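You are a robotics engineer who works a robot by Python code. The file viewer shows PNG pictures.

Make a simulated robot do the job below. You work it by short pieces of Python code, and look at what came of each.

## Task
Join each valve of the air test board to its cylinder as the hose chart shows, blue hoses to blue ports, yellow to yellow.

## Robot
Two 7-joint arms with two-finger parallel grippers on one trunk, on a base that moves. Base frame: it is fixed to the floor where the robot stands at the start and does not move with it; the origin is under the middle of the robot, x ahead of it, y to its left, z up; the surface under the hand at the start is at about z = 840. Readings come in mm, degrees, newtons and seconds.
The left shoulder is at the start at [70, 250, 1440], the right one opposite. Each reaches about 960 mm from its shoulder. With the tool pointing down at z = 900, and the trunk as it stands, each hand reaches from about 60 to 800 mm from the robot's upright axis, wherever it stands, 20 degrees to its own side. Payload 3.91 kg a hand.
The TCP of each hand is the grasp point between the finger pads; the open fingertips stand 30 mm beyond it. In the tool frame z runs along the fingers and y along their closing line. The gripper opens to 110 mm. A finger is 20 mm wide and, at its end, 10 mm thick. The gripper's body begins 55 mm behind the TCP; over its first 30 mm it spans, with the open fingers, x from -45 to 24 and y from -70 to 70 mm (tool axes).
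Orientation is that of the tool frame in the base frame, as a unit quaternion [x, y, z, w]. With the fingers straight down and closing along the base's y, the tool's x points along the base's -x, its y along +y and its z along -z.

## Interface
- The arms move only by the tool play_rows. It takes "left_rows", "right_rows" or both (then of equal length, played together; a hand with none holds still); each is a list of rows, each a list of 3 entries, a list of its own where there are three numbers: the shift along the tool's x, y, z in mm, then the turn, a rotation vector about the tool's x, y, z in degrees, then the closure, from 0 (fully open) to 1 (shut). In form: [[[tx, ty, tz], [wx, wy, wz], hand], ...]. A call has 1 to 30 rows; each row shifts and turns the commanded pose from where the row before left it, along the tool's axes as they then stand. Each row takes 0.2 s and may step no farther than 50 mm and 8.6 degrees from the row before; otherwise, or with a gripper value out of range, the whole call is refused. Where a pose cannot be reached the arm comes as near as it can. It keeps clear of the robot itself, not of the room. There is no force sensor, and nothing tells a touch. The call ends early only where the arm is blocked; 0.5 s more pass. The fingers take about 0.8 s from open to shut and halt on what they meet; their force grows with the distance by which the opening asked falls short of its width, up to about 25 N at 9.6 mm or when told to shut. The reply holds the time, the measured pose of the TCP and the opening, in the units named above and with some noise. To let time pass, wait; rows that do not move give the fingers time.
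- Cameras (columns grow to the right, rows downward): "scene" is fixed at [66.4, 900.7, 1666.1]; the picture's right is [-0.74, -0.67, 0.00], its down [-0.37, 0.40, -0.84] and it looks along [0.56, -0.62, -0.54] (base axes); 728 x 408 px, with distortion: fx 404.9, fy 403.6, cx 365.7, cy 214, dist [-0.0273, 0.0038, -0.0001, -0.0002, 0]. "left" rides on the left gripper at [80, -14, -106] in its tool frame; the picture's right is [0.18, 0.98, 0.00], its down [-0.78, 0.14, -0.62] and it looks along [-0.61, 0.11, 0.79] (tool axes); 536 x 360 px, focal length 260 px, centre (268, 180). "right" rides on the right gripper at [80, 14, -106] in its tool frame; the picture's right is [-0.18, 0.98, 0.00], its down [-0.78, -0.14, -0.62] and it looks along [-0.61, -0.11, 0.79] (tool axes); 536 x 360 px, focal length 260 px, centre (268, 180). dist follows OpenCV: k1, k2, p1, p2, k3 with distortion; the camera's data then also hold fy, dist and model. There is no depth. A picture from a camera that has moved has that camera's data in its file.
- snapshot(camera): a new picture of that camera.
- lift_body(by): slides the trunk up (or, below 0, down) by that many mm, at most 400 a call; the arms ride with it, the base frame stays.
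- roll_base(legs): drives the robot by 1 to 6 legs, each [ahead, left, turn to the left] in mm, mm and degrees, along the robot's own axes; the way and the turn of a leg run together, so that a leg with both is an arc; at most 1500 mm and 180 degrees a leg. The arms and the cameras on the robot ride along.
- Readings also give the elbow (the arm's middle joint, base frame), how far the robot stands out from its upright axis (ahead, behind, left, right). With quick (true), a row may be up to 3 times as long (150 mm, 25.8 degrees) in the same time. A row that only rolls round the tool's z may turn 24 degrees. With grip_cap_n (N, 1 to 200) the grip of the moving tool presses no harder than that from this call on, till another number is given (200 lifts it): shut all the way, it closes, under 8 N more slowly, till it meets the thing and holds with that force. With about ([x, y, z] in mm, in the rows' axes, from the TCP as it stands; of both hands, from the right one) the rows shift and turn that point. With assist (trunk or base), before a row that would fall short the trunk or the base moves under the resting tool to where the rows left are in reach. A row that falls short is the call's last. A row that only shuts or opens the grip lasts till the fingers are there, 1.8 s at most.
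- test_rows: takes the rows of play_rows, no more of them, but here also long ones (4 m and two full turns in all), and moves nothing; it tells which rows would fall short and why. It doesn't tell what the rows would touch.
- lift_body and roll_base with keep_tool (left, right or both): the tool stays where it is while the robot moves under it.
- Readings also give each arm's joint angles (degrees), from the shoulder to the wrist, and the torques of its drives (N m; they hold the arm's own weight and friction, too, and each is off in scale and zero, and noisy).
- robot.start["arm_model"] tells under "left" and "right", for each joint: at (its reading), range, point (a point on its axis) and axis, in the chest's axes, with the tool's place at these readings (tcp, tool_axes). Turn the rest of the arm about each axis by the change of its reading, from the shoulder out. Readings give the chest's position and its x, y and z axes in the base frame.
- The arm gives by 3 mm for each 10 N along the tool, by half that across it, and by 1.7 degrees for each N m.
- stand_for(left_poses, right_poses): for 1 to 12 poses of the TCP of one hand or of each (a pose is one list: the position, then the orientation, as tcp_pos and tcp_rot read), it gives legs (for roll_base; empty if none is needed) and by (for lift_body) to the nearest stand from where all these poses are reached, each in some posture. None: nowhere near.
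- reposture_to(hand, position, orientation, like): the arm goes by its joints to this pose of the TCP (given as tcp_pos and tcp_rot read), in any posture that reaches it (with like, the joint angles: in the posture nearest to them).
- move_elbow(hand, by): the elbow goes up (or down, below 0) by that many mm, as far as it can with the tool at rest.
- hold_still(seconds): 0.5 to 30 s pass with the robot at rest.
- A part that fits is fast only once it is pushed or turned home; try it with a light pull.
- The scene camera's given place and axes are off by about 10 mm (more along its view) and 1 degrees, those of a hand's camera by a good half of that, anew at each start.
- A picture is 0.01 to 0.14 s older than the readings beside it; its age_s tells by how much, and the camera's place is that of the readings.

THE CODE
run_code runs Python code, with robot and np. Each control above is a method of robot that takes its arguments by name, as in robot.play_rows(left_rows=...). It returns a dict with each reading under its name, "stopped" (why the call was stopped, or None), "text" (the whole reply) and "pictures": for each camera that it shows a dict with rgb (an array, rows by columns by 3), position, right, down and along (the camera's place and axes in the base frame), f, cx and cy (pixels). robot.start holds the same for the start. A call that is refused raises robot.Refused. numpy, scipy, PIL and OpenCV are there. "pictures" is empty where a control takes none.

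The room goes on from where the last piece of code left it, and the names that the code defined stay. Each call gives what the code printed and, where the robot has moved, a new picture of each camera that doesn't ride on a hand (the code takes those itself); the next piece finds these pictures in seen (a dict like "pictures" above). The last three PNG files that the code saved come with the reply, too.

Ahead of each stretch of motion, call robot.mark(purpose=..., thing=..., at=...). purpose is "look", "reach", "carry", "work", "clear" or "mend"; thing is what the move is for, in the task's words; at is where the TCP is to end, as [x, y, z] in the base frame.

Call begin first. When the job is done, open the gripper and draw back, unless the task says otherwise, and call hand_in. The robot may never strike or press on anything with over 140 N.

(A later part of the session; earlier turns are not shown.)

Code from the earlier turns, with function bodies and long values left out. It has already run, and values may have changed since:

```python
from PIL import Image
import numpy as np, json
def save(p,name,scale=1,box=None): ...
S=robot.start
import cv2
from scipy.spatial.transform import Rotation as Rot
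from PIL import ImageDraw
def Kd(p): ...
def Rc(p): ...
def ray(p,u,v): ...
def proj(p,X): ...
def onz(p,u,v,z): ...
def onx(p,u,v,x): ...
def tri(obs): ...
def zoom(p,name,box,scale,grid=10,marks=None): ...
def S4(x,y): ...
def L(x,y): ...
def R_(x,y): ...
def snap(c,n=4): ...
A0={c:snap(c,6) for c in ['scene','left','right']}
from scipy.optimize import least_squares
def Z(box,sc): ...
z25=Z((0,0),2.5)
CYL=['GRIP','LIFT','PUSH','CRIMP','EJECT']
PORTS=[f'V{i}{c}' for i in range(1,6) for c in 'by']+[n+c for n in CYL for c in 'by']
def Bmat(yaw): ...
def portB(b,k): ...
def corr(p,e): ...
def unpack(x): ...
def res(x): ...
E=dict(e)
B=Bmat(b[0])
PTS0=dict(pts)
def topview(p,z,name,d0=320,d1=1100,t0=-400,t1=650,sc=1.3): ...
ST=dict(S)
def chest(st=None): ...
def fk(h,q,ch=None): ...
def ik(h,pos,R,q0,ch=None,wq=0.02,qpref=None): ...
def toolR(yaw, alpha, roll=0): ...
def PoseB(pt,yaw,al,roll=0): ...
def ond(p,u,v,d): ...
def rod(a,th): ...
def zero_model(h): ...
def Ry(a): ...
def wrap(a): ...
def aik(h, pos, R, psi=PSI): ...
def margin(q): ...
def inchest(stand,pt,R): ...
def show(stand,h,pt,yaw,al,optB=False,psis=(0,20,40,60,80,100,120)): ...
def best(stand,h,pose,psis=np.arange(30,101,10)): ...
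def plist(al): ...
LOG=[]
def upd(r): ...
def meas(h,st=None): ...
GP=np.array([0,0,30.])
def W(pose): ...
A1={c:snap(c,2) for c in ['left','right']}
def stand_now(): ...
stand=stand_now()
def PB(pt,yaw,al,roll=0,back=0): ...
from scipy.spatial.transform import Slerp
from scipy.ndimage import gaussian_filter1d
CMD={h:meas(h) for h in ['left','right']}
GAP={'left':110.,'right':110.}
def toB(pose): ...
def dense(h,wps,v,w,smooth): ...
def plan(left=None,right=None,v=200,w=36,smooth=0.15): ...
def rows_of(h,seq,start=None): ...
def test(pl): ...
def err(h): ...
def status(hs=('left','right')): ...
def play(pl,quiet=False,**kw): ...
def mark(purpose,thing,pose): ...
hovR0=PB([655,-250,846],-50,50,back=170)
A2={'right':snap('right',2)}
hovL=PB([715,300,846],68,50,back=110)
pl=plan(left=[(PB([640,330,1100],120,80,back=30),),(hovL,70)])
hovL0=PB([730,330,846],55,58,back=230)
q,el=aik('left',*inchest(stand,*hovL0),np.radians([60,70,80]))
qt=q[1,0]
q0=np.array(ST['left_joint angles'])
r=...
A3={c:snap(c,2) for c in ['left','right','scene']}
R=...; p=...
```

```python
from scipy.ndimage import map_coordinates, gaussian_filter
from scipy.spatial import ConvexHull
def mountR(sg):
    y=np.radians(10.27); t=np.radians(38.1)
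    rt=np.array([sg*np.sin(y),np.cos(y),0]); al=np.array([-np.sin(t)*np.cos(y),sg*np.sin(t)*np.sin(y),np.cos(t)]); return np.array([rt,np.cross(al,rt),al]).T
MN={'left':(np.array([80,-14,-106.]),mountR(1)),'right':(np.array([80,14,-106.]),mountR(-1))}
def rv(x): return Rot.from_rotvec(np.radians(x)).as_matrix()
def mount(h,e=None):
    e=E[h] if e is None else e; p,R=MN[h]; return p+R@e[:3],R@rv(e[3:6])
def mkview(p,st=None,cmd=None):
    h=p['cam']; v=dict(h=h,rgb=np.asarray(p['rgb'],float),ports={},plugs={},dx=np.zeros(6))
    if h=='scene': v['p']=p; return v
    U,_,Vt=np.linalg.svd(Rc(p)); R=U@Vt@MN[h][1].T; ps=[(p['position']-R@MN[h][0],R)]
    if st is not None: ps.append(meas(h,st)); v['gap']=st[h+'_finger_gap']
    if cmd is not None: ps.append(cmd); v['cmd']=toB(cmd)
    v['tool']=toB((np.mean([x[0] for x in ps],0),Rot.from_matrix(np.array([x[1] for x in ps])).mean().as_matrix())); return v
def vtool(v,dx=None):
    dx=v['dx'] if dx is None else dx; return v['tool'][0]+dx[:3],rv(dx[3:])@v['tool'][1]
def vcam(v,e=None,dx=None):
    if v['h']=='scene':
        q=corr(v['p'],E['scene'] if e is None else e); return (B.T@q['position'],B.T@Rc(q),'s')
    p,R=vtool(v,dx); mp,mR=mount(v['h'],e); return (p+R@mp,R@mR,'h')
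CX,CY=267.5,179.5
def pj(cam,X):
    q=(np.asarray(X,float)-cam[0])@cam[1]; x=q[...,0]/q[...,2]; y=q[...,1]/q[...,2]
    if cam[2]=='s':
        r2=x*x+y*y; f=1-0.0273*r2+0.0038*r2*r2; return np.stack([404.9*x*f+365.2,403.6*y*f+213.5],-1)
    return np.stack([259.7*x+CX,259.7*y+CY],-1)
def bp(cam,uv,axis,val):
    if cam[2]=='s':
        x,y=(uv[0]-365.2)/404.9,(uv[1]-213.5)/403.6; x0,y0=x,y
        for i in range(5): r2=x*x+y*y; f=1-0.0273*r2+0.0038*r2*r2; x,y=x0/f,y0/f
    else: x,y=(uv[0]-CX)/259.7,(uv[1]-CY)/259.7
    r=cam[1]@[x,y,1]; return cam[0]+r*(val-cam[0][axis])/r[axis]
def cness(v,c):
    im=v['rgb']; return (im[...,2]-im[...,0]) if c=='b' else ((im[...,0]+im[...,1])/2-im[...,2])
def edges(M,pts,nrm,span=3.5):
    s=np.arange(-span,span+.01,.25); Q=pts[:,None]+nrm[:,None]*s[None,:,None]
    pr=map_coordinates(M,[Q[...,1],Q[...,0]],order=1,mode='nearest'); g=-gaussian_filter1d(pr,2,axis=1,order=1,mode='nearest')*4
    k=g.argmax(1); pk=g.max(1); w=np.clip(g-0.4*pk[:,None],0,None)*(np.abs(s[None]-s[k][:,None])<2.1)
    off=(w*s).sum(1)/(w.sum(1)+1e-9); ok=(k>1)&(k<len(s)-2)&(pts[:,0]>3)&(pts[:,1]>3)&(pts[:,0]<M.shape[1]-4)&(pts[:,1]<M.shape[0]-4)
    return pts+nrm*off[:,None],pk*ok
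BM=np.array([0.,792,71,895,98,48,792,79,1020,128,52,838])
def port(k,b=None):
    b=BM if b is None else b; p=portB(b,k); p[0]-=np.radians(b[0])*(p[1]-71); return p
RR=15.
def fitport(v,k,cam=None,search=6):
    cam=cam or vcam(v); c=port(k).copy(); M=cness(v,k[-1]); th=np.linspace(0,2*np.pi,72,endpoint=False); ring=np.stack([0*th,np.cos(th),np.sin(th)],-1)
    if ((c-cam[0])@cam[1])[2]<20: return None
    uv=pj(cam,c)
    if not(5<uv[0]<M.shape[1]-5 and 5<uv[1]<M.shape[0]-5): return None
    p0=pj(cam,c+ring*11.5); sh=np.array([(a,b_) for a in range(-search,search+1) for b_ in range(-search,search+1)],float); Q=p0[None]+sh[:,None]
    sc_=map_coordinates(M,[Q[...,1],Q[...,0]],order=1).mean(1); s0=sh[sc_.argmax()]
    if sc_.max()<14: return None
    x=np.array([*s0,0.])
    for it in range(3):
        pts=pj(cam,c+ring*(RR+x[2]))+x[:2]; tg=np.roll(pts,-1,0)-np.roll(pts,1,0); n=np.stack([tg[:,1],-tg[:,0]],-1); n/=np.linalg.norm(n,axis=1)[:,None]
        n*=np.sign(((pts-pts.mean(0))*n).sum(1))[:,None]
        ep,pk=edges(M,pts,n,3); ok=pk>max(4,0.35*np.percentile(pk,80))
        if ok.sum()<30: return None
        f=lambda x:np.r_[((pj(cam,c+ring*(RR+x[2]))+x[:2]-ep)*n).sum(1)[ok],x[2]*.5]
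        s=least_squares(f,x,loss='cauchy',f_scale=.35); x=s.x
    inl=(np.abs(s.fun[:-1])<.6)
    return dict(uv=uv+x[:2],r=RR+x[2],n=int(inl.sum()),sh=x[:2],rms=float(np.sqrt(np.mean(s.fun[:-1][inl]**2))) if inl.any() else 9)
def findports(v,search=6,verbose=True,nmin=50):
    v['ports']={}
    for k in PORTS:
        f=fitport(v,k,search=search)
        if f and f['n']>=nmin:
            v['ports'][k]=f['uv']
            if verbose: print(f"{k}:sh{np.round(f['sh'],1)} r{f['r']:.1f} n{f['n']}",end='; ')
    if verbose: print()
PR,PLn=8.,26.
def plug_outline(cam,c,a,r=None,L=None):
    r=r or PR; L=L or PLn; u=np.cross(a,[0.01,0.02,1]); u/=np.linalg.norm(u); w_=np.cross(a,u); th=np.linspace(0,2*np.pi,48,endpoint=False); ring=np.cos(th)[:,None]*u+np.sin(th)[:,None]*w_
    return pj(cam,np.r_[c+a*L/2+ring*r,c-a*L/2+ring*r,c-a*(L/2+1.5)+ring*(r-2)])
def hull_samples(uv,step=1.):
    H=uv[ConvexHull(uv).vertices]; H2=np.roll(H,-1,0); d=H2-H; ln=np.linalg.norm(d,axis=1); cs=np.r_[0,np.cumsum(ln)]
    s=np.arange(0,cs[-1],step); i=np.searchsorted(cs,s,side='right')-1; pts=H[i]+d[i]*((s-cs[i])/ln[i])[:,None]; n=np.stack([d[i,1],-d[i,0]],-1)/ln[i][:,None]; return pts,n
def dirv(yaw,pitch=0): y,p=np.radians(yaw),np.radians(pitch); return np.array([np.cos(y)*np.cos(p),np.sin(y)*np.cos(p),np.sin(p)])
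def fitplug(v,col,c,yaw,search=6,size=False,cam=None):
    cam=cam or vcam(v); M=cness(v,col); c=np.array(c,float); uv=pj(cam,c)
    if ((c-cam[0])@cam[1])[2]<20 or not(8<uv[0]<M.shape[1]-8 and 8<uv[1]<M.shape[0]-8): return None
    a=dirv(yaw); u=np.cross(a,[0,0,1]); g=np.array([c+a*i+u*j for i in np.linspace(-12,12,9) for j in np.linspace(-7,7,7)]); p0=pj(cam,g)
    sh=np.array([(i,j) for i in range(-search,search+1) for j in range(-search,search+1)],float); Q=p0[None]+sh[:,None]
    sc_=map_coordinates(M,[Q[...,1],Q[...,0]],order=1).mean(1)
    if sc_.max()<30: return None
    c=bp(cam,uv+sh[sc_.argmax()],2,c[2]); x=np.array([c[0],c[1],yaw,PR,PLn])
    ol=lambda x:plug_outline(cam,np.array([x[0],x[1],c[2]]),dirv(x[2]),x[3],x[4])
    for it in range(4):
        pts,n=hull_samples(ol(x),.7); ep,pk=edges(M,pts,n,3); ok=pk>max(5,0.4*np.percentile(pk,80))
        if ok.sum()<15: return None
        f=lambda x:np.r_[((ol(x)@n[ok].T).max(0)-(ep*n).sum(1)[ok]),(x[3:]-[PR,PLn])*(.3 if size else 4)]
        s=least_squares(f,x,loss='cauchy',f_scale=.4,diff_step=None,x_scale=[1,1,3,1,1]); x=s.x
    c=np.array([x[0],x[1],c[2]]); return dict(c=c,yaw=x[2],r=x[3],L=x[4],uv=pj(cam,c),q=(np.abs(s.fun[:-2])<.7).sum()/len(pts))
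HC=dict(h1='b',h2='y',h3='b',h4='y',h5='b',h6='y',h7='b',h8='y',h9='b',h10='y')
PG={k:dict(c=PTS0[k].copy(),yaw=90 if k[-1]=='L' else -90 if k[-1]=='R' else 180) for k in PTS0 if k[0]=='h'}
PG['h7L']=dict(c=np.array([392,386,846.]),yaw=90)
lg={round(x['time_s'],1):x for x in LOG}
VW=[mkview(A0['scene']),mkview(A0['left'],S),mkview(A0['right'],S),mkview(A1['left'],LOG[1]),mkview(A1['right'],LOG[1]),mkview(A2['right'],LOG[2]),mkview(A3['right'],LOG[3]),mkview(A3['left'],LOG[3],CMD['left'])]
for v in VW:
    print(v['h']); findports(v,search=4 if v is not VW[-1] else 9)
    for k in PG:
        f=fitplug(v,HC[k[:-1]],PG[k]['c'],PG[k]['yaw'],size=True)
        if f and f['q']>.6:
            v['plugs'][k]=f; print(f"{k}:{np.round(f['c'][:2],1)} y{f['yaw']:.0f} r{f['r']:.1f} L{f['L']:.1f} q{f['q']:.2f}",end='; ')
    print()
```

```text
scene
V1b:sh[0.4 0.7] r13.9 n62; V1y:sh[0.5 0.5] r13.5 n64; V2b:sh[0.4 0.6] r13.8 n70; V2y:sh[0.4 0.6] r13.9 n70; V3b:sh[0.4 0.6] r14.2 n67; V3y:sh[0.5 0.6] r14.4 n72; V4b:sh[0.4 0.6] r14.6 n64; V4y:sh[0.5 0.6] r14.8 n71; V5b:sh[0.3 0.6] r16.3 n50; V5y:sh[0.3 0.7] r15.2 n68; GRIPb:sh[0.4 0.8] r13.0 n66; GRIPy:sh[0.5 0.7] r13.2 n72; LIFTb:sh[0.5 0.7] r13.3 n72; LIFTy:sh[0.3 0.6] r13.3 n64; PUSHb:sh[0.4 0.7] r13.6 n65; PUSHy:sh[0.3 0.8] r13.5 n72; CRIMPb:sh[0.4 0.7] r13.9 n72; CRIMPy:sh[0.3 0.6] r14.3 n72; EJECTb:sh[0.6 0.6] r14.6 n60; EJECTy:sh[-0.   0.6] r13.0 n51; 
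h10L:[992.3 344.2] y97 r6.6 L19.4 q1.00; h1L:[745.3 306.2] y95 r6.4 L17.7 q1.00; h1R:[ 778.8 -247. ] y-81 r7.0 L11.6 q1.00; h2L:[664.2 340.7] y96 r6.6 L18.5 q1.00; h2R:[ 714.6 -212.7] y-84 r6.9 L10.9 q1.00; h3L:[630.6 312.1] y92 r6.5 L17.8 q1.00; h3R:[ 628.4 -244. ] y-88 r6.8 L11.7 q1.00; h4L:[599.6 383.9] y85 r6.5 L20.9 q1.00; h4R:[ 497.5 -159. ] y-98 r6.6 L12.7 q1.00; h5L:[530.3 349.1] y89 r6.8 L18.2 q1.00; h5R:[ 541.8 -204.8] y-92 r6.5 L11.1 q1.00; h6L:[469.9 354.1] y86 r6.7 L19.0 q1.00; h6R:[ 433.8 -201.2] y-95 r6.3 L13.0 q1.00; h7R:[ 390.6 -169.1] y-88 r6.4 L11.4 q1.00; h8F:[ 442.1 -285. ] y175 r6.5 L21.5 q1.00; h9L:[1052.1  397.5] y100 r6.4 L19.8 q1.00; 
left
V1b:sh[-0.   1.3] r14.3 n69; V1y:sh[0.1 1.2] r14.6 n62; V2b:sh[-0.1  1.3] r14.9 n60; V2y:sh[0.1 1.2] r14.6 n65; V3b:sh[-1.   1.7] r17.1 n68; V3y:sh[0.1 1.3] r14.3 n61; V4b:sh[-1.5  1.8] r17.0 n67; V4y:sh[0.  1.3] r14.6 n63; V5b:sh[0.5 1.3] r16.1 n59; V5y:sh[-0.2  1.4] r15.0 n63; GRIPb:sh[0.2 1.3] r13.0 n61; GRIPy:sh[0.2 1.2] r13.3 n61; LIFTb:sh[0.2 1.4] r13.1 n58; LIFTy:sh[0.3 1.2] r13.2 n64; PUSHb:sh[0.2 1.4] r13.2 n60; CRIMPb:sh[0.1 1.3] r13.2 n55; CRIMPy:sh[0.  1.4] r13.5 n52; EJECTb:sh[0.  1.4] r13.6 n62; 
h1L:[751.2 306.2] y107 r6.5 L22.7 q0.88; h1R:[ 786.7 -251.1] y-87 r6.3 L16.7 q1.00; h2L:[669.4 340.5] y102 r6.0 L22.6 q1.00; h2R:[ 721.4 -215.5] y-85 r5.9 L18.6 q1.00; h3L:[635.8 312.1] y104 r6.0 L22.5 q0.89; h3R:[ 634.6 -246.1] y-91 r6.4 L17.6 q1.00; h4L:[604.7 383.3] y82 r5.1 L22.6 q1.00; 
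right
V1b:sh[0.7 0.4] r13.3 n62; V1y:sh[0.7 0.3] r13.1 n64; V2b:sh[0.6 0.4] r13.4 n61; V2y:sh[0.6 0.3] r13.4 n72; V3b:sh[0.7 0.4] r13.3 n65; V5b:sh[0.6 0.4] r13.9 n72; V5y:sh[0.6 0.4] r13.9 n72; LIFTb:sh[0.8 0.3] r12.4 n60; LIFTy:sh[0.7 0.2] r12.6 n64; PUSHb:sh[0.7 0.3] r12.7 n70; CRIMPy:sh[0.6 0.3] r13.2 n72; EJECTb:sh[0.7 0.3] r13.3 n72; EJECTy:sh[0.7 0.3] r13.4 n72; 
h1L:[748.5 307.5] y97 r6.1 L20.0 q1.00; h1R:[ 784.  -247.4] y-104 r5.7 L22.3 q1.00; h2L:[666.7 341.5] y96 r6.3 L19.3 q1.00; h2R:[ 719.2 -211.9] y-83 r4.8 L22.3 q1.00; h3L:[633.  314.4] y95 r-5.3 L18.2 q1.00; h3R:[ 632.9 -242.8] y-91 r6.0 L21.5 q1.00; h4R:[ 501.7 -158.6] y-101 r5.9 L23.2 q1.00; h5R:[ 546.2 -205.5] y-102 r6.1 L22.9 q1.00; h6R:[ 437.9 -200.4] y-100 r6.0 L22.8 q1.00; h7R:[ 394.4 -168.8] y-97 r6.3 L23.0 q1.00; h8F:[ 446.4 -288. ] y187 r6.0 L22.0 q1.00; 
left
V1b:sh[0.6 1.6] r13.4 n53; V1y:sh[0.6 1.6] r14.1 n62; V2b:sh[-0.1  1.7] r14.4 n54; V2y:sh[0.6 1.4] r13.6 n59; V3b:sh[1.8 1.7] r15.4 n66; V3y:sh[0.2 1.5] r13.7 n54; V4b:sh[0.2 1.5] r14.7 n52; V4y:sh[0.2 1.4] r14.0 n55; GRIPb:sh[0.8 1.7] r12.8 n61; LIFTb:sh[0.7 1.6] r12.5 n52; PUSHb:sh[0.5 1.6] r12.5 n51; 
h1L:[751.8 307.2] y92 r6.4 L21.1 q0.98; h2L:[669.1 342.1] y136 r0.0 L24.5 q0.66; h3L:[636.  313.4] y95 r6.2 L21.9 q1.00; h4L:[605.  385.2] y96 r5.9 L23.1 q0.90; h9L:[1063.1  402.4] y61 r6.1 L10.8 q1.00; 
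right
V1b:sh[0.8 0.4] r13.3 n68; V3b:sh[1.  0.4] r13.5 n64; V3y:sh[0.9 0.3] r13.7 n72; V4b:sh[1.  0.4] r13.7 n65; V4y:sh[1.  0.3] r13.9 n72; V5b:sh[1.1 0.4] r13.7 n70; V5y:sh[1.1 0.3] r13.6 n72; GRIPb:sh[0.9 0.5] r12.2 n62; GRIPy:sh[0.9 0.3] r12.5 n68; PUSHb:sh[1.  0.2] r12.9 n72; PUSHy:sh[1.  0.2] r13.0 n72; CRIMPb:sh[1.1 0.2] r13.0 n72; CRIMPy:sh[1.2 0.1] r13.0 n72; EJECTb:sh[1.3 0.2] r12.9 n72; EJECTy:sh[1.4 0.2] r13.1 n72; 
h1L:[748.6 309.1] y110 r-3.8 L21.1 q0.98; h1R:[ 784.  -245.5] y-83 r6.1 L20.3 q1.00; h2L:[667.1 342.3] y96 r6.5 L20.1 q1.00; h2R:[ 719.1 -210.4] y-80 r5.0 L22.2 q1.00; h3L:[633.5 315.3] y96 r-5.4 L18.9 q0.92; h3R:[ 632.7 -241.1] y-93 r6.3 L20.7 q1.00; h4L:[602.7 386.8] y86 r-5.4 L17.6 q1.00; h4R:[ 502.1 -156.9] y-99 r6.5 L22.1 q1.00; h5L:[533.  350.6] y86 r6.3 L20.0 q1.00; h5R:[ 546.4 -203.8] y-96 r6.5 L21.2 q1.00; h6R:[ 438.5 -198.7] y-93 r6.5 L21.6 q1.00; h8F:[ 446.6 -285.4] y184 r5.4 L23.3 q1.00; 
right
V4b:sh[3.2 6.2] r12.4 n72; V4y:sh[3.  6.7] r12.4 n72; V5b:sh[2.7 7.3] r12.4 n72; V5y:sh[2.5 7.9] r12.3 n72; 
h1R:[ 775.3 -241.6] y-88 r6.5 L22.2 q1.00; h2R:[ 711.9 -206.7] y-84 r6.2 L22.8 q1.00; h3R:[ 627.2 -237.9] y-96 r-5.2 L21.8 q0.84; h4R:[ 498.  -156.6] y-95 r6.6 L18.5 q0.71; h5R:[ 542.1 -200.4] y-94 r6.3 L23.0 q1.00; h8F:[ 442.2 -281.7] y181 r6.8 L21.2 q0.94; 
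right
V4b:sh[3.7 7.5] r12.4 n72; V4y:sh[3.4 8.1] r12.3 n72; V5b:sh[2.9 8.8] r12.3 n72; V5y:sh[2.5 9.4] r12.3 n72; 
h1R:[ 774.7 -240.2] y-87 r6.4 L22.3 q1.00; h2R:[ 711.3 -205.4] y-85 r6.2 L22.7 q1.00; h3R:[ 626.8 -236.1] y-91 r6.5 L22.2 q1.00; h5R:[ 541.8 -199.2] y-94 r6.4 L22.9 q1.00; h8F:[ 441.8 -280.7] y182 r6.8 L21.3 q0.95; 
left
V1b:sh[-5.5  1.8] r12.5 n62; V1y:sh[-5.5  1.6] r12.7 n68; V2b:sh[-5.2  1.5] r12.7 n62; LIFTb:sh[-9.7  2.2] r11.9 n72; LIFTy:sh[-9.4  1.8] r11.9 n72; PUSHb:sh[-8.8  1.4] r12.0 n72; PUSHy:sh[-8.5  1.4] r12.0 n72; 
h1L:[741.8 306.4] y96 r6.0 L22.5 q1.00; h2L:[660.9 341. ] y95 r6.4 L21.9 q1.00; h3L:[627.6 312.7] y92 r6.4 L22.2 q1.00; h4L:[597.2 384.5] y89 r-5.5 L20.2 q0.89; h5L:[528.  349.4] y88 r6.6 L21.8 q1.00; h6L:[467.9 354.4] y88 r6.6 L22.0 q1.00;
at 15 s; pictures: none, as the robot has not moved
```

```python
RR=12.; PR,PLn=6.6,22.6
FING={'left':[([10,-54.9,30],(173.3,114.8)),([-10,-54.9,30],(173.8,145)),([10,54.9,30],(354.8,145.3)),([-10,54.9,30],(344.2,170))],
      'right':[([10,-54.9,30],(177.7,155.5)),([-10,-54.9,30],(187.9,178.5)),([10,54.9,30],(350.4,128.5)),([-10,54.9,30],(350.3,156.7))]}
FG=np.zeros(3); ZR=6.8
def bundle(VW,verbose=True,wf=1/.5):
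    global BM,FG
    pk=sorted({k for v in VW for k in v['plugs']}); hv=[v for v in VW if v['h']!='scene']; n0=33; n1=n0+2*len(pk)
    x0=np.r_[BM,E['scene'],E['left'],E['right'],FG,np.ravel([PG[k]['c'][:2] for k in pk]),np.ravel([v['dx'] for v in hv])]
    ei=dict(scene=12,left=18,right=24); vi={id(v):n1+6*i for i,v in enumerate(hv)}; pi={k:n0+2*i for i,k in enumerate(pk)}
    def blocks(x):
        out=[]; b=x[:12]; PP={k:port(k,b) for k in PORTS}
        for v in VW:
            h=v['h']; cam=vcam(v,x[ei[h]:ei[h]+6],None if h=='scene' else x[vi[id(v)]:vi[id(v)]+6]); r=[]
            if v['ports']: r+=list(((pj(cam,[PP[k] for k in v['ports']])-np.array(list(v['ports'].values())))/.2).ravel())
            if v['plugs']: r+=list(((pj(cam,[[*x[pi[k]:pi[k]+2],b[11]+ZR] for k in v['plugs']])-np.array([f['uv'] for f in v['plugs'].values()]))/.45).ravel())
            if h!='scene': r+=list(x[vi[id(v)]:vi[id(v)]+6]/[.6,.6,.6,.12,.12,.12])
            out.append(r)
        r=list(x[12:18]/[7,7,12,.7,.7,.7])+list(x[18:24]/[4,4,5,.5,.5,.5])+list(x[24:30]/[4,4,5,.5,.5,.5])+list(x[30:33]/[.5,.7,.7])+[(b[11]-840)/5]
        for h in FING:
            mp,mR=mount(h,x[ei[h]:ei[h]+6]); X=np.array([f[0] for f in FING[h]],float); X=X+np.sign(X)*x[30:33]
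            r+=list(((pj((mp,mR,'h'),X)-np.array([f[1] for f in FING[h]]))*wf).ravel())
        out.append(r); return out
    s=least_squares(lambda x:np.concatenate(blocks(x)),x0,loss='soft_l1',f_scale=1.5); x=s.x
    BM=x[:12].copy(); FG=x[30:33].copy()
    for h in ei: E[h]=x[ei[h]:ei[h]+6].copy()
    for k in pk: PG[k]['c']=np.array([*x[pi[k]:pi[k]+2],BM[11]+ZR])
    for v in hv: v['dx']=x[vi[id(v)]:vi[id(v)]+6].copy()
    if verbose:
        sd=np.sqrt(np.diag(np.linalg.inv(s.jac.T@s.jac))); print('cost',s.cost,len(s.fun)); print('BM',BM); print('sd',sd[:12])
        for h in ei: print(h,E[h],'sd',sd[ei[h]:ei[h]+6])
        print('FG',FG); bl=blocks(x)
        if verbose>1:
            for v,r in zip(VW,bl): print(v['h'],len(r),'rms %.2f'%np.sqrt(np.mean(np.square(r))),v['dx'])
            print(np.round(bl[-1][-16:],1))
def refind(v,search=3):
    findports(v,search=search,verbose=False)
    for k in list(v['plugs']):
        f=fitplug(v,HC[k[:-1]],PG[k]['c'],PG[k]['yaw'],search=2)
        if f and f['q']>.7: v['plugs'][k]=f
        else: del v['plugs'][k]
bundle(VW,verbose=False,wf=.1)
for v in VW: refind(v)
for v in VW[1:5:2]:
    for k in ['V3b','V4b','V5b','V2b']: v['ports'].pop(k,None)
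VW[3]['plugs'].pop('h9L',None); VW[5]['plugs'].pop('h4R',None)
bundle(VW,verbose=2,wf=.01)
bundle(VW,verbose=2)
for k in PG: print(k,PG[k]['c'],[round(v['plugs'][k]['yaw']) for v in VW if k in v['plugs']])
```

```text
cost 30.93271193183851 368
BM [  -0.09  789.3    74.24  895.84   98.15   48.05  789.32   82.27 1020.76  128.18   52.07  838.78]
sd [0.1  1.12 0.46 2.67 0.15 0.13 1.13 0.44 2.61 0.2  0.14 2.66]
scene [ 0.32  3.43 11.42  0.08 -0.17  1.21] sd [2.62 2.66 2.11 0.09 0.12 0.12]
left [ 1.57  1.56 -1.6   0.12  0.18 -0.16] sd [0.76 0.97 2.36 0.1  0.1  0.11]
right [ 1.98 -4.92 -9.81  0.1   0.   -0.25] sd [0.8  1.12 2.39 0.11 0.09 0.1 ]
FG [-0. -0.  0.]
scene 66 rms 0.64 [0. 0. 0. 0. 0. 0.]
left 46 rms 0.57 [-0.03  0.09  0.08  0.07 -0.   -0.05]
right 52 rms 0.25 [-0.09  0.07 -0.06  0.01  0.02 -0.  ]
left 30 rms 0.34 [ 0.14 -0.12 -0.19  0.04 -0.    0.07]
right 56 rms 0.33 [-0.11  0.03  0.25 -0.02 -0.04  0.02]
right 24 rms 0.30 [-0.12  0.52 -0.25 -0.02  0.02  0.03]
right 24 rms 0.29 [ 0.16 -0.54  0.05  0.   -0.04 -0.04]
left 32 rms 0.32 [ 0.05 -0.05  0.16  0.06  0.07  0.05]
[-0. -0. -0. -0. -0. -0. -0.  0.  0.  0.  0.  0.  0.  0.  0.  0.]
cost 37.86383045865738 368
BM [  -0.14  788.12   74.31  897.65   98.01   47.99  788.1    82.34 1022.56  127.96   51.98  840.64]
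sd [0.08 0.66 0.42 1.62 0.11 0.13 0.64 0.41 1.57 0.14 0.13 1.61]
scene [ 1.1   1.89 11.07  0.06 -0.16  1.24] sd [2.41 2.15 1.95 0.09 0.11 0.11]
left [ 0.7   1.86 -3.23  0.12  0.19 -0.09] sd [0.34 0.52 1.44 0.1  0.09 0.09]
right [  3.15  -3.99 -11.21   0.16  -0.06  -0.25] sd [0.33 0.54 1.48 0.09 0.08 0.08]
FG [-0.18  0.09 -0.19]
scene 66 rms 0.65 [0. 0. 0. 0. 0. 0.]
left 46 rms 0.56 [ 0.01  0.23 -0.06  0.07  0.   -0.02]
right 52 rms 0.26 [-0.27 -0.01 -0.01  0.01  0.04 -0.02]
left 30 rms 0.35 [ 0.15  0.06 -0.18  0.05 -0.01  0.09]
right 56 rms 0.33 [-0.3  -0.25  0.2  -0.01 -0.03  0.  ]
right 24 rms 0.38 [ 0.01  0.84 -0.2   0.    0.02  0.01]
right 24 rms 0.27 [ 0.28 -0.24  0.1   0.02 -0.04 -0.05]
left 32 rms 0.38 [ 0.11 -0.45  0.16  0.06  0.11  0.07]
[-0.9  0.2  0.6 -1.2  0.7 -0.3 -0.9  1.  -0.1 -0.   1.2  1.1  0.4  0.3 -0.4 -1.7]
h10L [993.57 344.56 847.44] [93]
h1L [744.93 309.55 847.44] [98, 90, 116, 90, 90]
h1R [ 778.17 -245.34  847.44] [-100, -101, -90, -90, -92, -92]
h2L [663.49 344.26 847.44] [90, 90, 98]
h2R [ 713.35 -209.87  847.44] [-98, -97, -90, -90, -86, -86]
h3L [629.54 315.95 847.44] [97, 90, 114, 90, 111, 90]
h3R [ 627.11 -240.56  847.44] [-99, -91, -120, -91, -92]
h4L [598.91 386.89 847.44] [97, 90, 90, 93, 86]
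h4R [ 495.87 -155.88  847.44] [-93, -90, -94]
h5L [529.18 353.17 847.44] [86, 92]
h5R [ 540.78 -203.02  847.44] [-92, -92, -97, -95, -94]
h6L [468.85 357.85 847.44] [96, 92]
h6R [ 431.96 -197.18  847.44] [-95, -90, -98]
h7R [ 388.48 -165.01  847.44] [-92, -94]
h8F [ 439.65 -284.97  847.44] [184, 181, 180, 183, 186]
h9L [1053.79  398.    847.44] [95]
h7L [392. 386. 846.] []
at 15 s; pictures: none, as the robot has not moved
```

```python
cam=vcam(VW[5]); zz=Z((60,0),5.5)
for p in [(88,205),(385,402),(412,385),(145,800),(165,780)]: print(bp(cam,zz(*p),0,788.3))
print(bp(cam,zz(548,10),2,840.6))
cam=vcam(VW[7])
for p in [(1000,103),(1085,52),(1095,362),(1190,365),(843,22),(790,100)]: print(bp(cam,z25(*p),0,788.3))
print(bp(cam,z25(1308,300),2,1041))
def boxpts(lo,hi,step=5):
    ax=[np.linspace(l,h_,max(2,int(np.ceil((h_-l)/step))+1)) for l,h_ in zip(lo,hi)]; g=np.stack(np.meshgrid(*ax,indexing='ij'),-1).reshape(-1,3)
    return g[((np.abs(g-lo)<1e-6)|(np.abs(g-hi)<1e-6)).any(1)]
def handpts(h,gap):
    g=gap/2; hw=max(53,g+15); sg=-1 if h=='left' else 1; P_={}
    P_['finger']=np.concatenate([boxpts(np.array([-10,g,-2.]),np.array([10,g+10,30.]),3)*[1,s,1] for s in(1,-1)]+[boxpts(np.array([-12,g,-55.]),np.array([12,g+16,-2.]))*[1,s,1] for s in(1,-1)])
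    P_['body']=np.r_[boxpts(np.array([-45,-53,-100.]),np.array([24,53,-55.])),boxpts(np.array([-15,-hw,-75.]),np.array([15,hw,-50.]))]
    th=np.linspace(0,2*np.pi,30); P_['wrist']=np.array([[r*np.cos(t),r*np.sin(t),z] for z,r in[(-105,36),(-120,40),(-135,45),(-160,52),(-190,55),(-220,50)] for t in th])
    mp,mR=mount(h); P_['cam']=mp+boxpts(np.array([-16,-16,-28.]),np.array([16,16,4.]))@mR.T
    return P_
OBS={'board':([830,-265,840],[845,413,1414]),'valves':([788,-170,872],[830,318,936]),'rail':([786,-180,862],[830,329,872])}
for i,n in enumerate(CYL): OBS[n]=([788,82.3-(i-2)*128-68,1002],[830,82.3-(i-2)*128+45,1043])
def clear(h,pose,gap,obs=None,verbose=True):
    out=[]
    for pn,X in handpts(h,gap).items():
        X=pose[0]+X@pose[1].T
        for on,(lo,hi) in (obs or OBS).items():
            d=np.maximum(np.array(lo)-X,X-np.array(hi)); out.append((round(float((np.linalg.norm(np.clip(d,0,None),axis=1)+np.minimum(d.max(1),0)).min()),1),pn,on))
    out.sort(); return out[:2]
zg=848.2
for d,y,g in [(745,75,36),(745,70,36),(740,80,40),(735,85,50),(728,90,60),(732,88,54)]: print('L',d,y,g,clear('left',PB([d,305,zg],y,45),g))
for d,y,g in [(778,-45,40),(778,-50,40),(778,-55,40),(778,-60,40),(770,-60,50),(765,-65,56),(760,-70,60),(755,-75,70),(750,-75,76),(745,-80,40),(740,-85,40)]: print('R',d,y,g,clear('right',PB([d,-244,zg],y,45),g))
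```

```text
[ 788.3  -167.34  941.85]
[ 788.3  -167.66  869.39]
[ 788.3  -173.83  865.44]
[788.3  -69.64 870.22]
[788.3  -74.99 868.32]
[ 827.86 -264.15  840.6 ]
[ 788.3   254.29 1008.01]
[ 788.3   252.61 1042.17]
[ 788.3   168.92 1006.73]
[ 788.3   167.21 1040.34]
[788.3  314.26 943.87]
[788.3  314.83 871.55]
[ 824.93  168.69 1041.  ]
L 745 75 36 [(3.0, 'body', 'valves'), (13.3, 'finger', 'rail')]
L 745 70 36 [(7.9, 'body', 'valves'), (13.8, 'finger', 'rail')]
L 740 80 40 [(3.3, 'body', 'valves'), (10.7, 'body', 'rail')]
L 735 85 50 [(4.0, 'body', 'valves'), (7.7, 'body', 'rail')]
L 728 90 60 [(5.1, 'wrist', 'LIFT'), (6.7, 'body', 'rail')]
L 732 88 54 [(4.5, 'body', 'valves'), (6.2, 'body', 'rail')]
R 778 -45 40 [(6.4, 'body', 'valves'), (15.0, 'finger', 'rail')]
R 778 -50 40 [(2.2, 'body', 'valves'), (11.6, 'finger', 'rail')]
R 778 -55 40 [(-1.0, 'body', 'valves'), (8.8, 'finger', 'rail')]
R 778 -60 40 [(-5.1, 'body', 'valves'), (8.3, 'finger', 'rail')]
R 770 -60 50 [(0.4, 'body', 'valves'), (6.8, 'finger', 'rail')]
R 765 -65 56 [(-0.3, 'body', 'valves'), (6.3, 'finger', 'rail')]
R 760 -70 60 [(-1.1, 'body', 'valves'), (5.8, 'finger', 'valves')]
R 755 -75 70 [(-1.6, 'body', 'valves'), (0.6, 'finger', 'valves')]
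R 750 -75 76 [(1.9, 'finger', 'valves'), (3.0, 'body', 'valves')]
R 745 -80 40 [(2.5, 'body', 'valves'), (6.5, 'body', 'rail')]
R 740 -85 40 [(1.4, 'body', 'valves'), (4.6, 'body', 'rail')]
at 15 s; pictures: none, as the robot has not moved
```

```python
def look(h,n=2,add=True,verbose=True,search=4):
    v=mkview(snap(h,n),ST,CMD[h]); findports(v,search=search,verbose=verbose)
    if add: VW.append(v)
    return v
def vz(v,name,box=None,scale=2.5,marks=None,grid=20):
    zoom(dict(rgb=v['rgb']),name,box or (0,0,v['rgb'].shape[1],v['rgb'].shape[0]),scale,grid,marks)
def pair(vs,name,box=(150,30,390,220),scale=3.2,marks=(None,None)):
    ims=[]
    for v,m in zip(vs,marks): vz(v,'_t.jpg',box,scale,m); ims.append(Image.open('_t.jpg').copy())
    im=Image.new('RGB',(sum(i.width for i in ims),ims[0].height)); x=0
    for i in ims: im.paste(i,(x,0)); x+=i.width
    im.save(name)
gL=lambda back:PB([730,304,zg],85,45,back=back); gR=lambda back:PB([751,-248,zg],-66,45,back=back)
for b_ in(0,20,40,80): print(b_,clear('left',gL(b_),56),clear('right',gR(b_),78))
pl=plan(left=[(PB([718,318,zg+15],76,50,back=100),70),(gL(40),56)],right=[(PB([735,-255,zg+10],-60,46,back=90),85),(gR(40),78)],v=150)
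for h in pl: print(h,min(clear(h,toB(x[:2]),x[2])[0] for x in pl[h]))
test(pl)
```

```text
0 [(9.0, 'body', 'valves'), (12.1, 'body', 'rail')] [(6.9, 'finger', 'rail'), (10.6, 'finger', 'valves')]
20 [(10.4, 'body', 'valves'), (16.6, 'finger', 'valves')] [(7.0, 'finger', 'rail'), (10.5, 'finger', 'valves')]
40 [(12.3, 'body', 'valves'), (17.9, 'finger', 'valves')] [(10.5, 'finger', 'valves'), (12.8, 'finger', 'rail')]
80 [(15.6, 'body', 'LIFT'), (17.8, 'body', 'valves')] [(15.5, 'finger', 'valves'), (30.3, 'finger', 'rail')]
left (12.3, 'body', 'valves')
right (10.5, 'finger', 'valves')
10 rows: every row is in reach
at 15 s; pictures: scene
```

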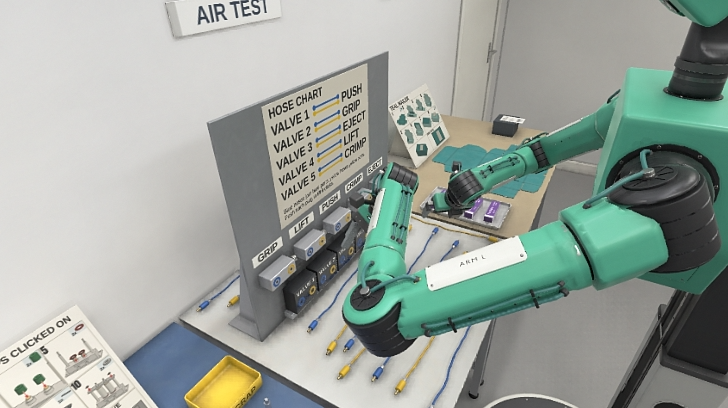

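```python
mark('reach','both plugs of the blue hose next to the valves',gL(0))
play(pl)
vl=look('left'); vr=look('right')
for v in(vl,vr):
    for k in PG:
        f=fitplug(v,HC[k[:-1]],PG[k]['c'],PG[k]['yaw'],size=True)
        if f and f['q']>.6:
            v['plugs'][k]=f; print(f"{k}:{np.round(f['c'][:2],1)} y{f['yaw']:.0f} r{f['r']:.1f} L{f['L']:.1f} q{f['q']:.2f}",end='; ')
    print()
vz(vl,'l.png');vz(vr,'r.png')
```

```text
left t=17.9 gp [727.5 275.8 876.5] err [-2.1 -0.5  0.5] [-0.1  0.2  0. ] gap 56.2 q [  58   13  -87   59   33 -104  -44]
right t=17.9 gp [ 739.5 -222.2  876.5] err [-0.4 -0.2  0.3] [-0.   0.1  0.2] gap 78.6 q [ 47  23 -70  73  11 -98 -66]
V1b:sh[-1. -2.] r12.6 n72; V1y:sh[-1.  -2.1] r12.7 n72; 

h1L:[744.8 310.8] y94 r6.7 L21.6 q0.93; h2L:[663.7 345.6] y96 r6.7 L20.8 q0.87; h3L:[630.3 317. ] y91 r6.8 L21.4 q0.86; 
h1R:[ 779.1 -246.1] y-86 r6.5 L22.7 q0.95; h2R:[ 714.7 -209.9] y-88 r6.6 L23.9 q0.95; h3R:[ 628.8 -240.7] y-91 r7.0 L22.8 q0.93;
at 18 s; pictures: scene, l.png, r.png
```

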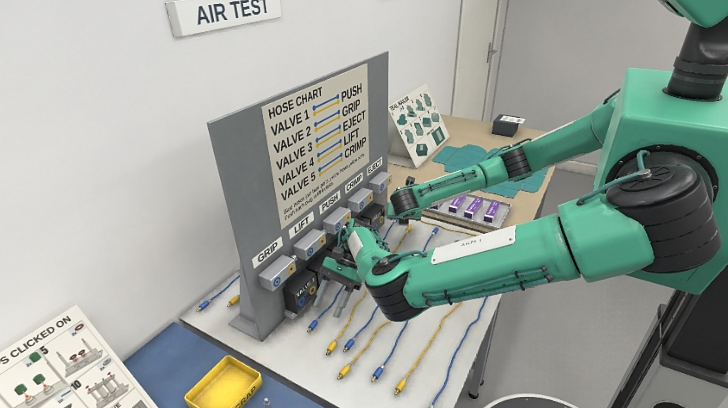

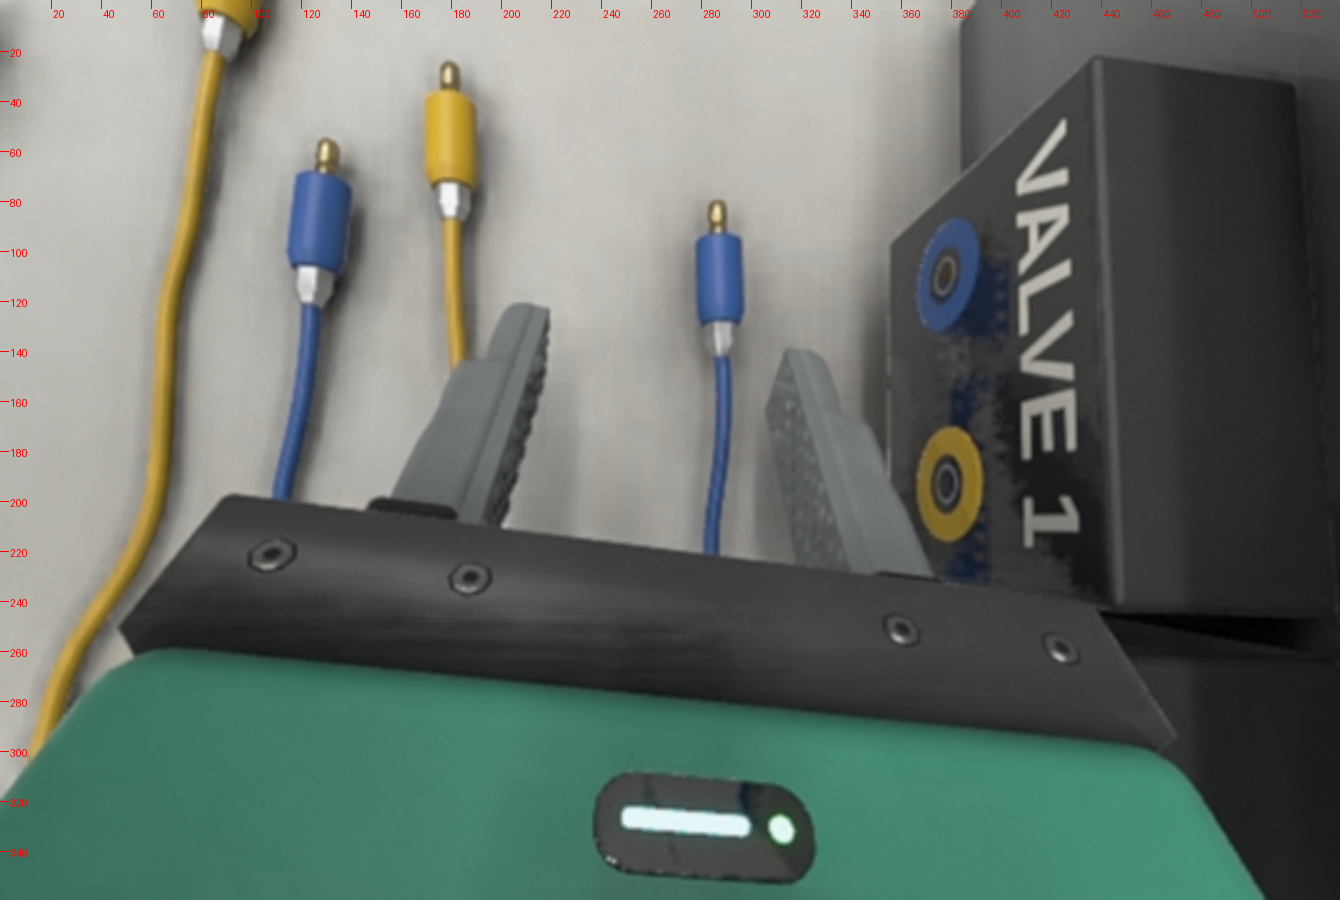

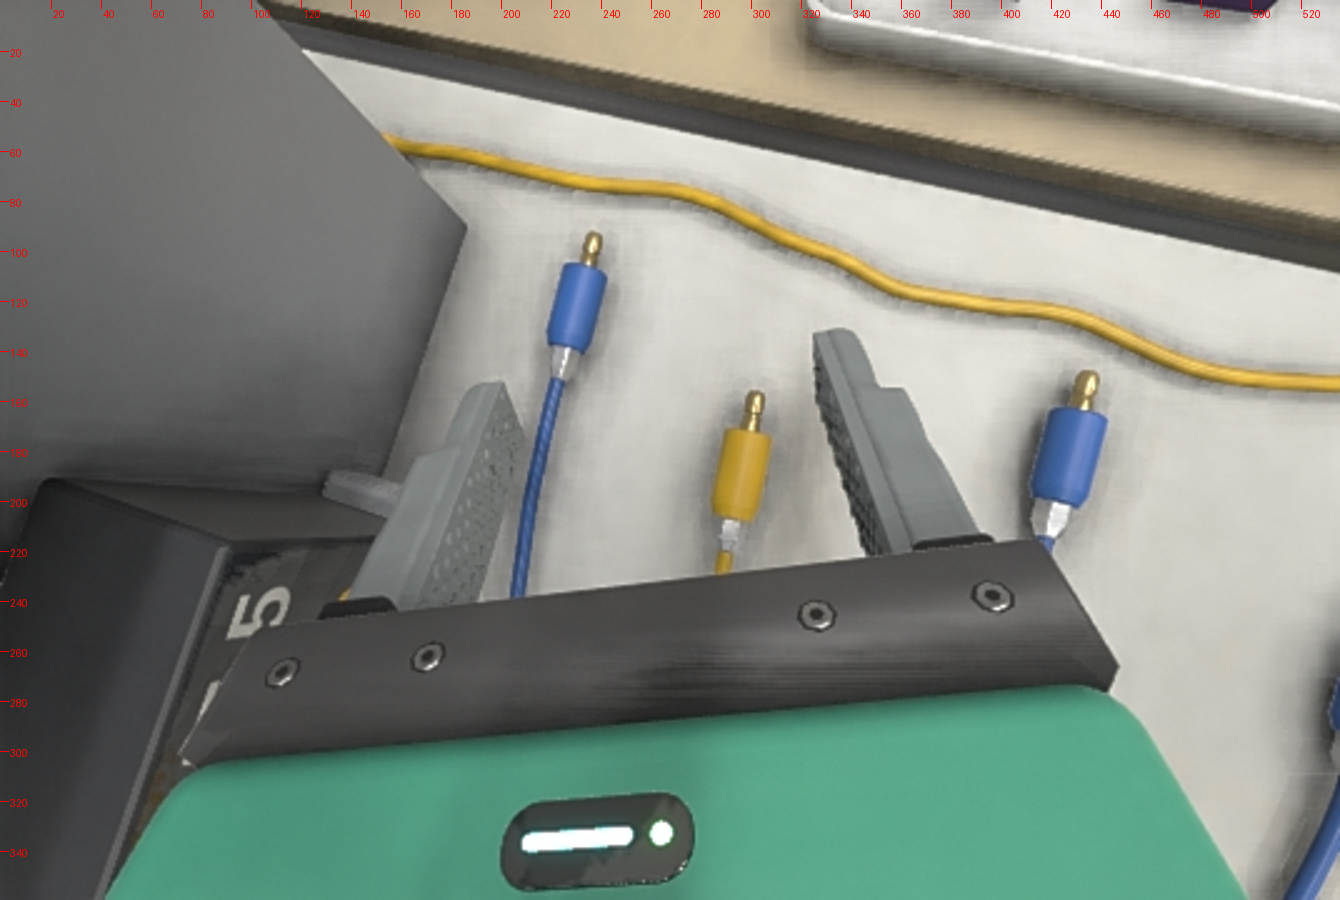

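```python
FING['left']+=[([10,-28.1,30],(219.2,123.1)),([10,28.1,30],(313.6,139.1)),([-10,28.1,30],(305.8,164.3))]
FING['right']+=[([10,-39.3,30],(199.6,152.3)),([-10,-39.3,30],(210.3,174.7)),([10,39.3,30],(325.0,132.7))]
bundle(VW,verbose=2)
for k in ['h1L','h1R','h2L','h2R']: print(k,PG[k]['c'])
for v,k in((vl,'h1L'),(vr,'h1R')):
    f=fitplug(v,'b',PG[k]['c'],PG[k]['yaw'],size=True); print(f)
    im=topv=None
def rect(v,c,yaw,name,half=(45,30),sc=10,cam=None):
    cam=cam or vcam(v); a=dirv(yaw); u=np.cross([0,0,1],a); ii,jj=np.meshgrid(np.arange(half[0],-half[0],-1/sc),np.arange(half[1],-half[1],-1/sc),indexing='ij')
    uv=pj(cam,c+ii[...,None]*a+jj[...,None]*u).astype('f4'); im=Image.fromarray(cv2.remap(v['rgb'].astype('f4'),uv[...,0],uv[...,1],cv2.INTER_CUBIC).clip(0,255).astype('uint8')); d=ImageDraw.Draw(im)
    for i in range(-40,41,5): y=(half[0]-i)*sc; d.line([0,y,12,y],fill='red'); d.text((14,y-5),str(i),fill='red')
    for j in range(-25,26,5): x=(half[1]-j)*sc; d.line([x,0,x,12],fill='red'); d.text((x,14),str(j),fill='red')
    if name: im.save(name)
    return im
def hcat(ims,name):
    im=Image.new('RGB',(sum(i.width for i in ims),max(i.height for i in ims))); x=0
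    for i in ims: im.paste(i,(x,0)); x+=i.width
    im.save(name)
hcat([rect(vr,PG['h2R']['c'],-86,None,(40,22)),rect(vr,PG['h1R']['c'],-86,None,(40,22)),rect(vl,PG['h1L']['c'],93,None,(40,22))],'a.png')
```

```text
cost 48.3758168705024 408
BM [  -0.11  787.9    74.57  899.26   98.04   48.06  787.77   82.62 1024.29  128.     51.99  841.78]
sd [0.07 0.48 0.33 1.17 0.1  0.12 0.49 0.32 1.13 0.13 0.13 1.14]
scene [ 2.56  1.12  9.04  0.08 -0.22  1.28] sd [2.32 2.03 1.73 0.09 0.11 0.1 ]
left [ 0.72  2.05 -5.2   0.08  0.19 -0.11] sd [0.3  0.42 1.02 0.09 0.09 0.08]
right [  3.19  -3.71 -13.13   0.13  -0.06  -0.27] sd [0.3  0.45 1.01 0.09 0.08 0.07]
FG [-0.24  0.76 -0.32]
scene 66 rms 0.66 [0. 0. 0. 0. 0. 0.]
left 46 rms 0.61 [ 0.05  0.35 -0.02  0.1  -0.01 -0.01]
right 52 rms 0.29 [-0.24 -0.07  0.02  0.    0.03 -0.03]
left 30 rms 0.43 [ 0.17  0.34 -0.12  0.07 -0.02  0.1 ]
right 56 rms 0.33 [-0.15 -0.22  0.15 -0.01 -0.05 -0.  ]
right 24 rms 0.37 [ 0.23  0.72 -0.33 -0.02  0.01  0.01]
right 24 rms 0.30 [ 0.52 -0.35 -0.02  0.   -0.05 -0.05]
left 32 rms 0.33 [-0.13 -0.15 -0.14  0.09  0.07  0.06]
left 16 rms 0.41 [ 0.16 -0.48  0.25 -0.02  0.04  0.03]
right 12 rms 0.43 [-0.65 -0.02  0.18 -0.    0.04  0.02]
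[-1.1  0.1 -0.3 -0.   0.8  0.3  0.7  0.5 -0.3 -2.5  1.4 -0.6 -1.3  1.8 -0.3  0.1]
h1L [744.84 310.05 848.58]
h1R [ 778.34 -245.57  848.58]
h2L [663.27 344.91 848.58]
h2R [ 713.51 -209.69  848.58]
{'c': array([744.88, 310.14, 848.58]), 'yaw': np.float64(94.41831278962695), 'r': np.float64(6.730379349153375), 'L': np.float64(21.720411642066722), 'uv': array([287.21, 110.37]), 'q': np.float64(0.9280575539568345)}
{'c': array([ 778.27, -245.78,  848.58]), 'yaw': np.float64(-86.16809007990986), 'r': np.float64(6.551396346222676), 'L': np.float64(22.798547603651716), 'uv': array([230.3 , 121.88]), 'q': np.float64(0.9481481481481482)}
at 18 s; pictures: a.png
```

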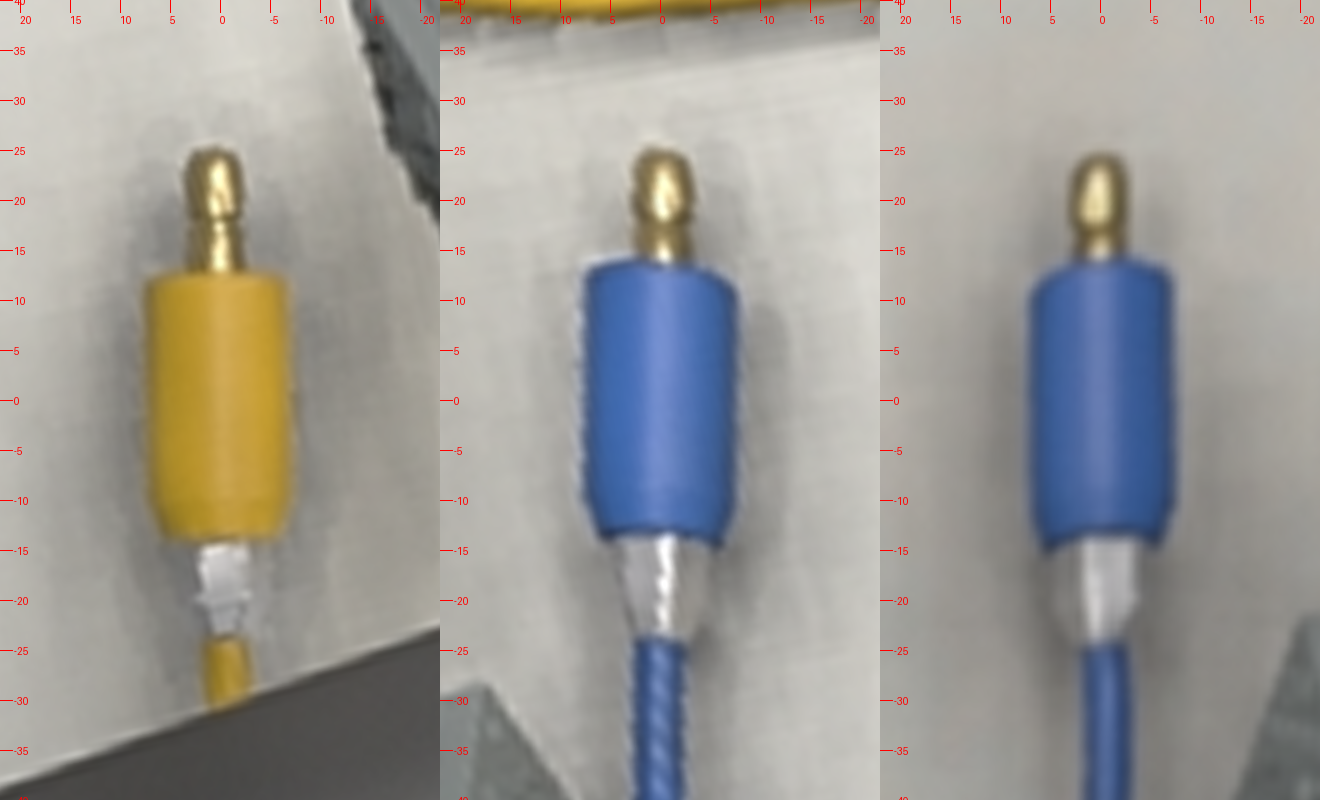

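```python
cam=vcam(vr); print([np.round(bp(cam,z25(*p),2,844.3)) for p in [(760,225),(850,268),(920,293),(755,392)]])
zg=848.8
gL=lambda back:PB([730.5,312,zg],85,45,back=back); gR=lambda back:PB([751,-251,zg],-66,45,back=back)
print(clear('left',gL(0),56),clear('right',gR(0),78))
pl=plan(left=[(gL(0),56)],right=[(gR(0),78)],v=70)
play(pl)
def grip(n=3,cap=None,quiet=True,**g):
    pl={h:[(*CMD[h],GAP[h]+(x-GAP[h])*(i+1)/n) for i in range(n)] for h,x in g.items()}
    return play(pl,quiet=quiet,**({'grip_cap_n':cap} if cap else {}))
grip(5,left=19,right=19,quiet=False)
vl=look('left',add=False); vr=look('right',add=False); pair([vl,vr],'a.png',box=(190,60,350,240),scale=4.5)
```

```text
[array([ 730., -287.,  844.]), array([ 700., -280.,  844.]), array([ 678., -278.,  844.]), array([ 717., -235.,  844.])]
[(8.5, 'body', 'valves'), (11.9, 'body', 'rail')] [(9.5, 'finger', 'rail'), (11.8, 'finger', 'valves')]
left t=19.6 gp [730.5 312.  848.8] err [ 0.3 -0.9 -0.5] [-0.1  0.1 -0.2] gap 56.2 q [ 57  14 -88  55  33 -98 -46]
right t=19.6 gp [ 751.  -251.   848.8] err [-1.1 -1.  -0.3] [-0.   0.1  0.2] gap 78.6 q [ 46  23 -70  67  10 -92 -67]
left t=21.2 gp [730.5 312.  848.8] err [ 0.7 -0.7 -0.3] [0.1 0.  0.1] gap 19.1 q [ 57  14 -88  55  33 -98 -46]
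right t=21.2 gp [ 751.  -251.   848.8] err [-1.4 -0.5 -0.3] [ 0.3 -0.1  0.3] gap 19.8 q [ 46  23 -70  67  10 -92 -67]
V1b:sh[-1.6 -1.6] r12.6 n72;
at 22 s; pictures: scene, a.png
```

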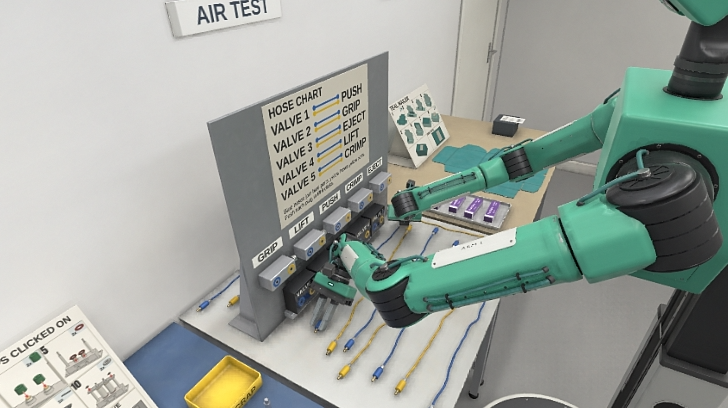

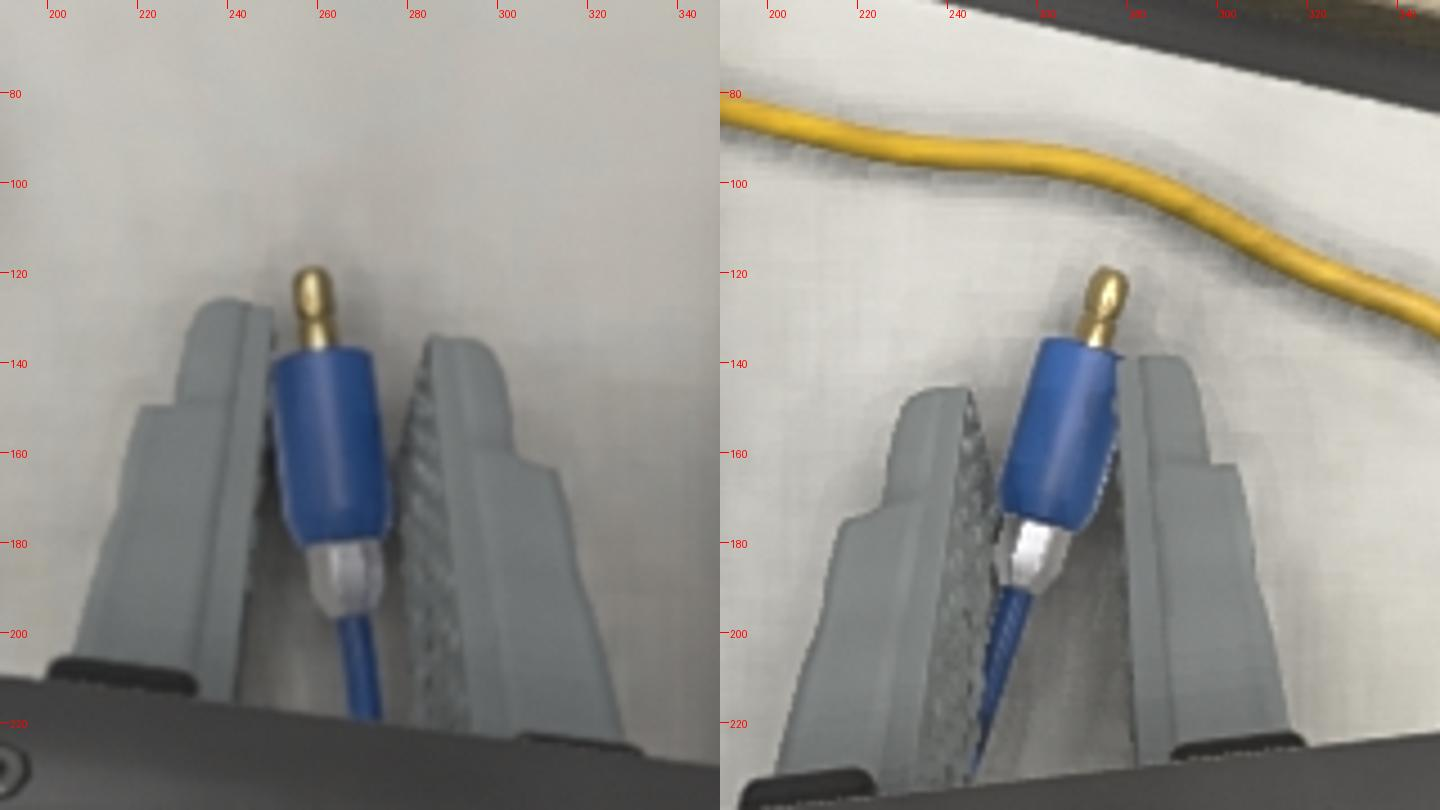

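```python
PR,PLn=6.7,22.6
for v,h,y in((vl,'left',100),(vr,'right',-88)):
    p,R=v['tool']; gp=p+R@GP; f=fitplug(v,'b',[gp[0],gp[1],848.6],y,search=8,size=True); a=R@np.array([1,0,1])/2**.5
    print(h,f,'gp',gp,'along',(f['c']-gp)@a,'lat',(f['c']-gp)@R[:,1])
hcat([rect(v,v['tool'][0]+v['tool'][1]@GP,y,None,(40,25)) for v,y in((vl,85),(vr,-66))],'a.png')
for x in LOG[-4:]: print(x['left_joint torques'],x['right_joint torques'])
```

```text
left {'c': array([730.05, 303.18, 848.6 ]), 'yaw': np.float64(99.62723342323306), 'r': np.float64(6.759276681192072), 'L': np.float64(23.14498732381078), 'uv': array([262.9 , 158.02]), 'q': np.float64(0.8735632183908046)} gp [730.84 311.8  848.63] along -8.660732535462806 lat -0.03639168492323582
right {'c': array([ 748.95, -251.32,  848.6 ]), 'yaw': np.float64(-90.02608998440003), 'r': np.float64(6.807537596116695), 'L': np.float64(23.412039255799897), 'uv': array([266.46, 155.5 ]), 'q': np.float64(0.8493975903614458)} gp [ 750.75 -251.04  848.53] along -0.4741616864333741 lat 1.7554348313248334
[21.89, 2.04, 8.33, 3.08, -0.38, -0.37, -0.21] [16.8, 4.65, 8.42, 6.16, -0.51, -0.32, -0.3]
[24.93, 0.37, 6.37, 2.6, -0.52, -0.6, -0.23] [21.73, 2.98, 7.86, 5.7, -0.63, -0.45, -0.26]
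[25.25, 0.82, 5.84, 2.35, -0.54, -0.65, -0.17] [22.5, 3.2, 8.1, 5.28, -0.62, -0.22, -0.34]
[24.19, 0.69, 5.91, 2.61, -0.59, -0.68, -0.17] [21.64, 3.83, 8.38, 5.07, -0.63, -0.24, -0.3]
at 22 s; pictures: a.png
```

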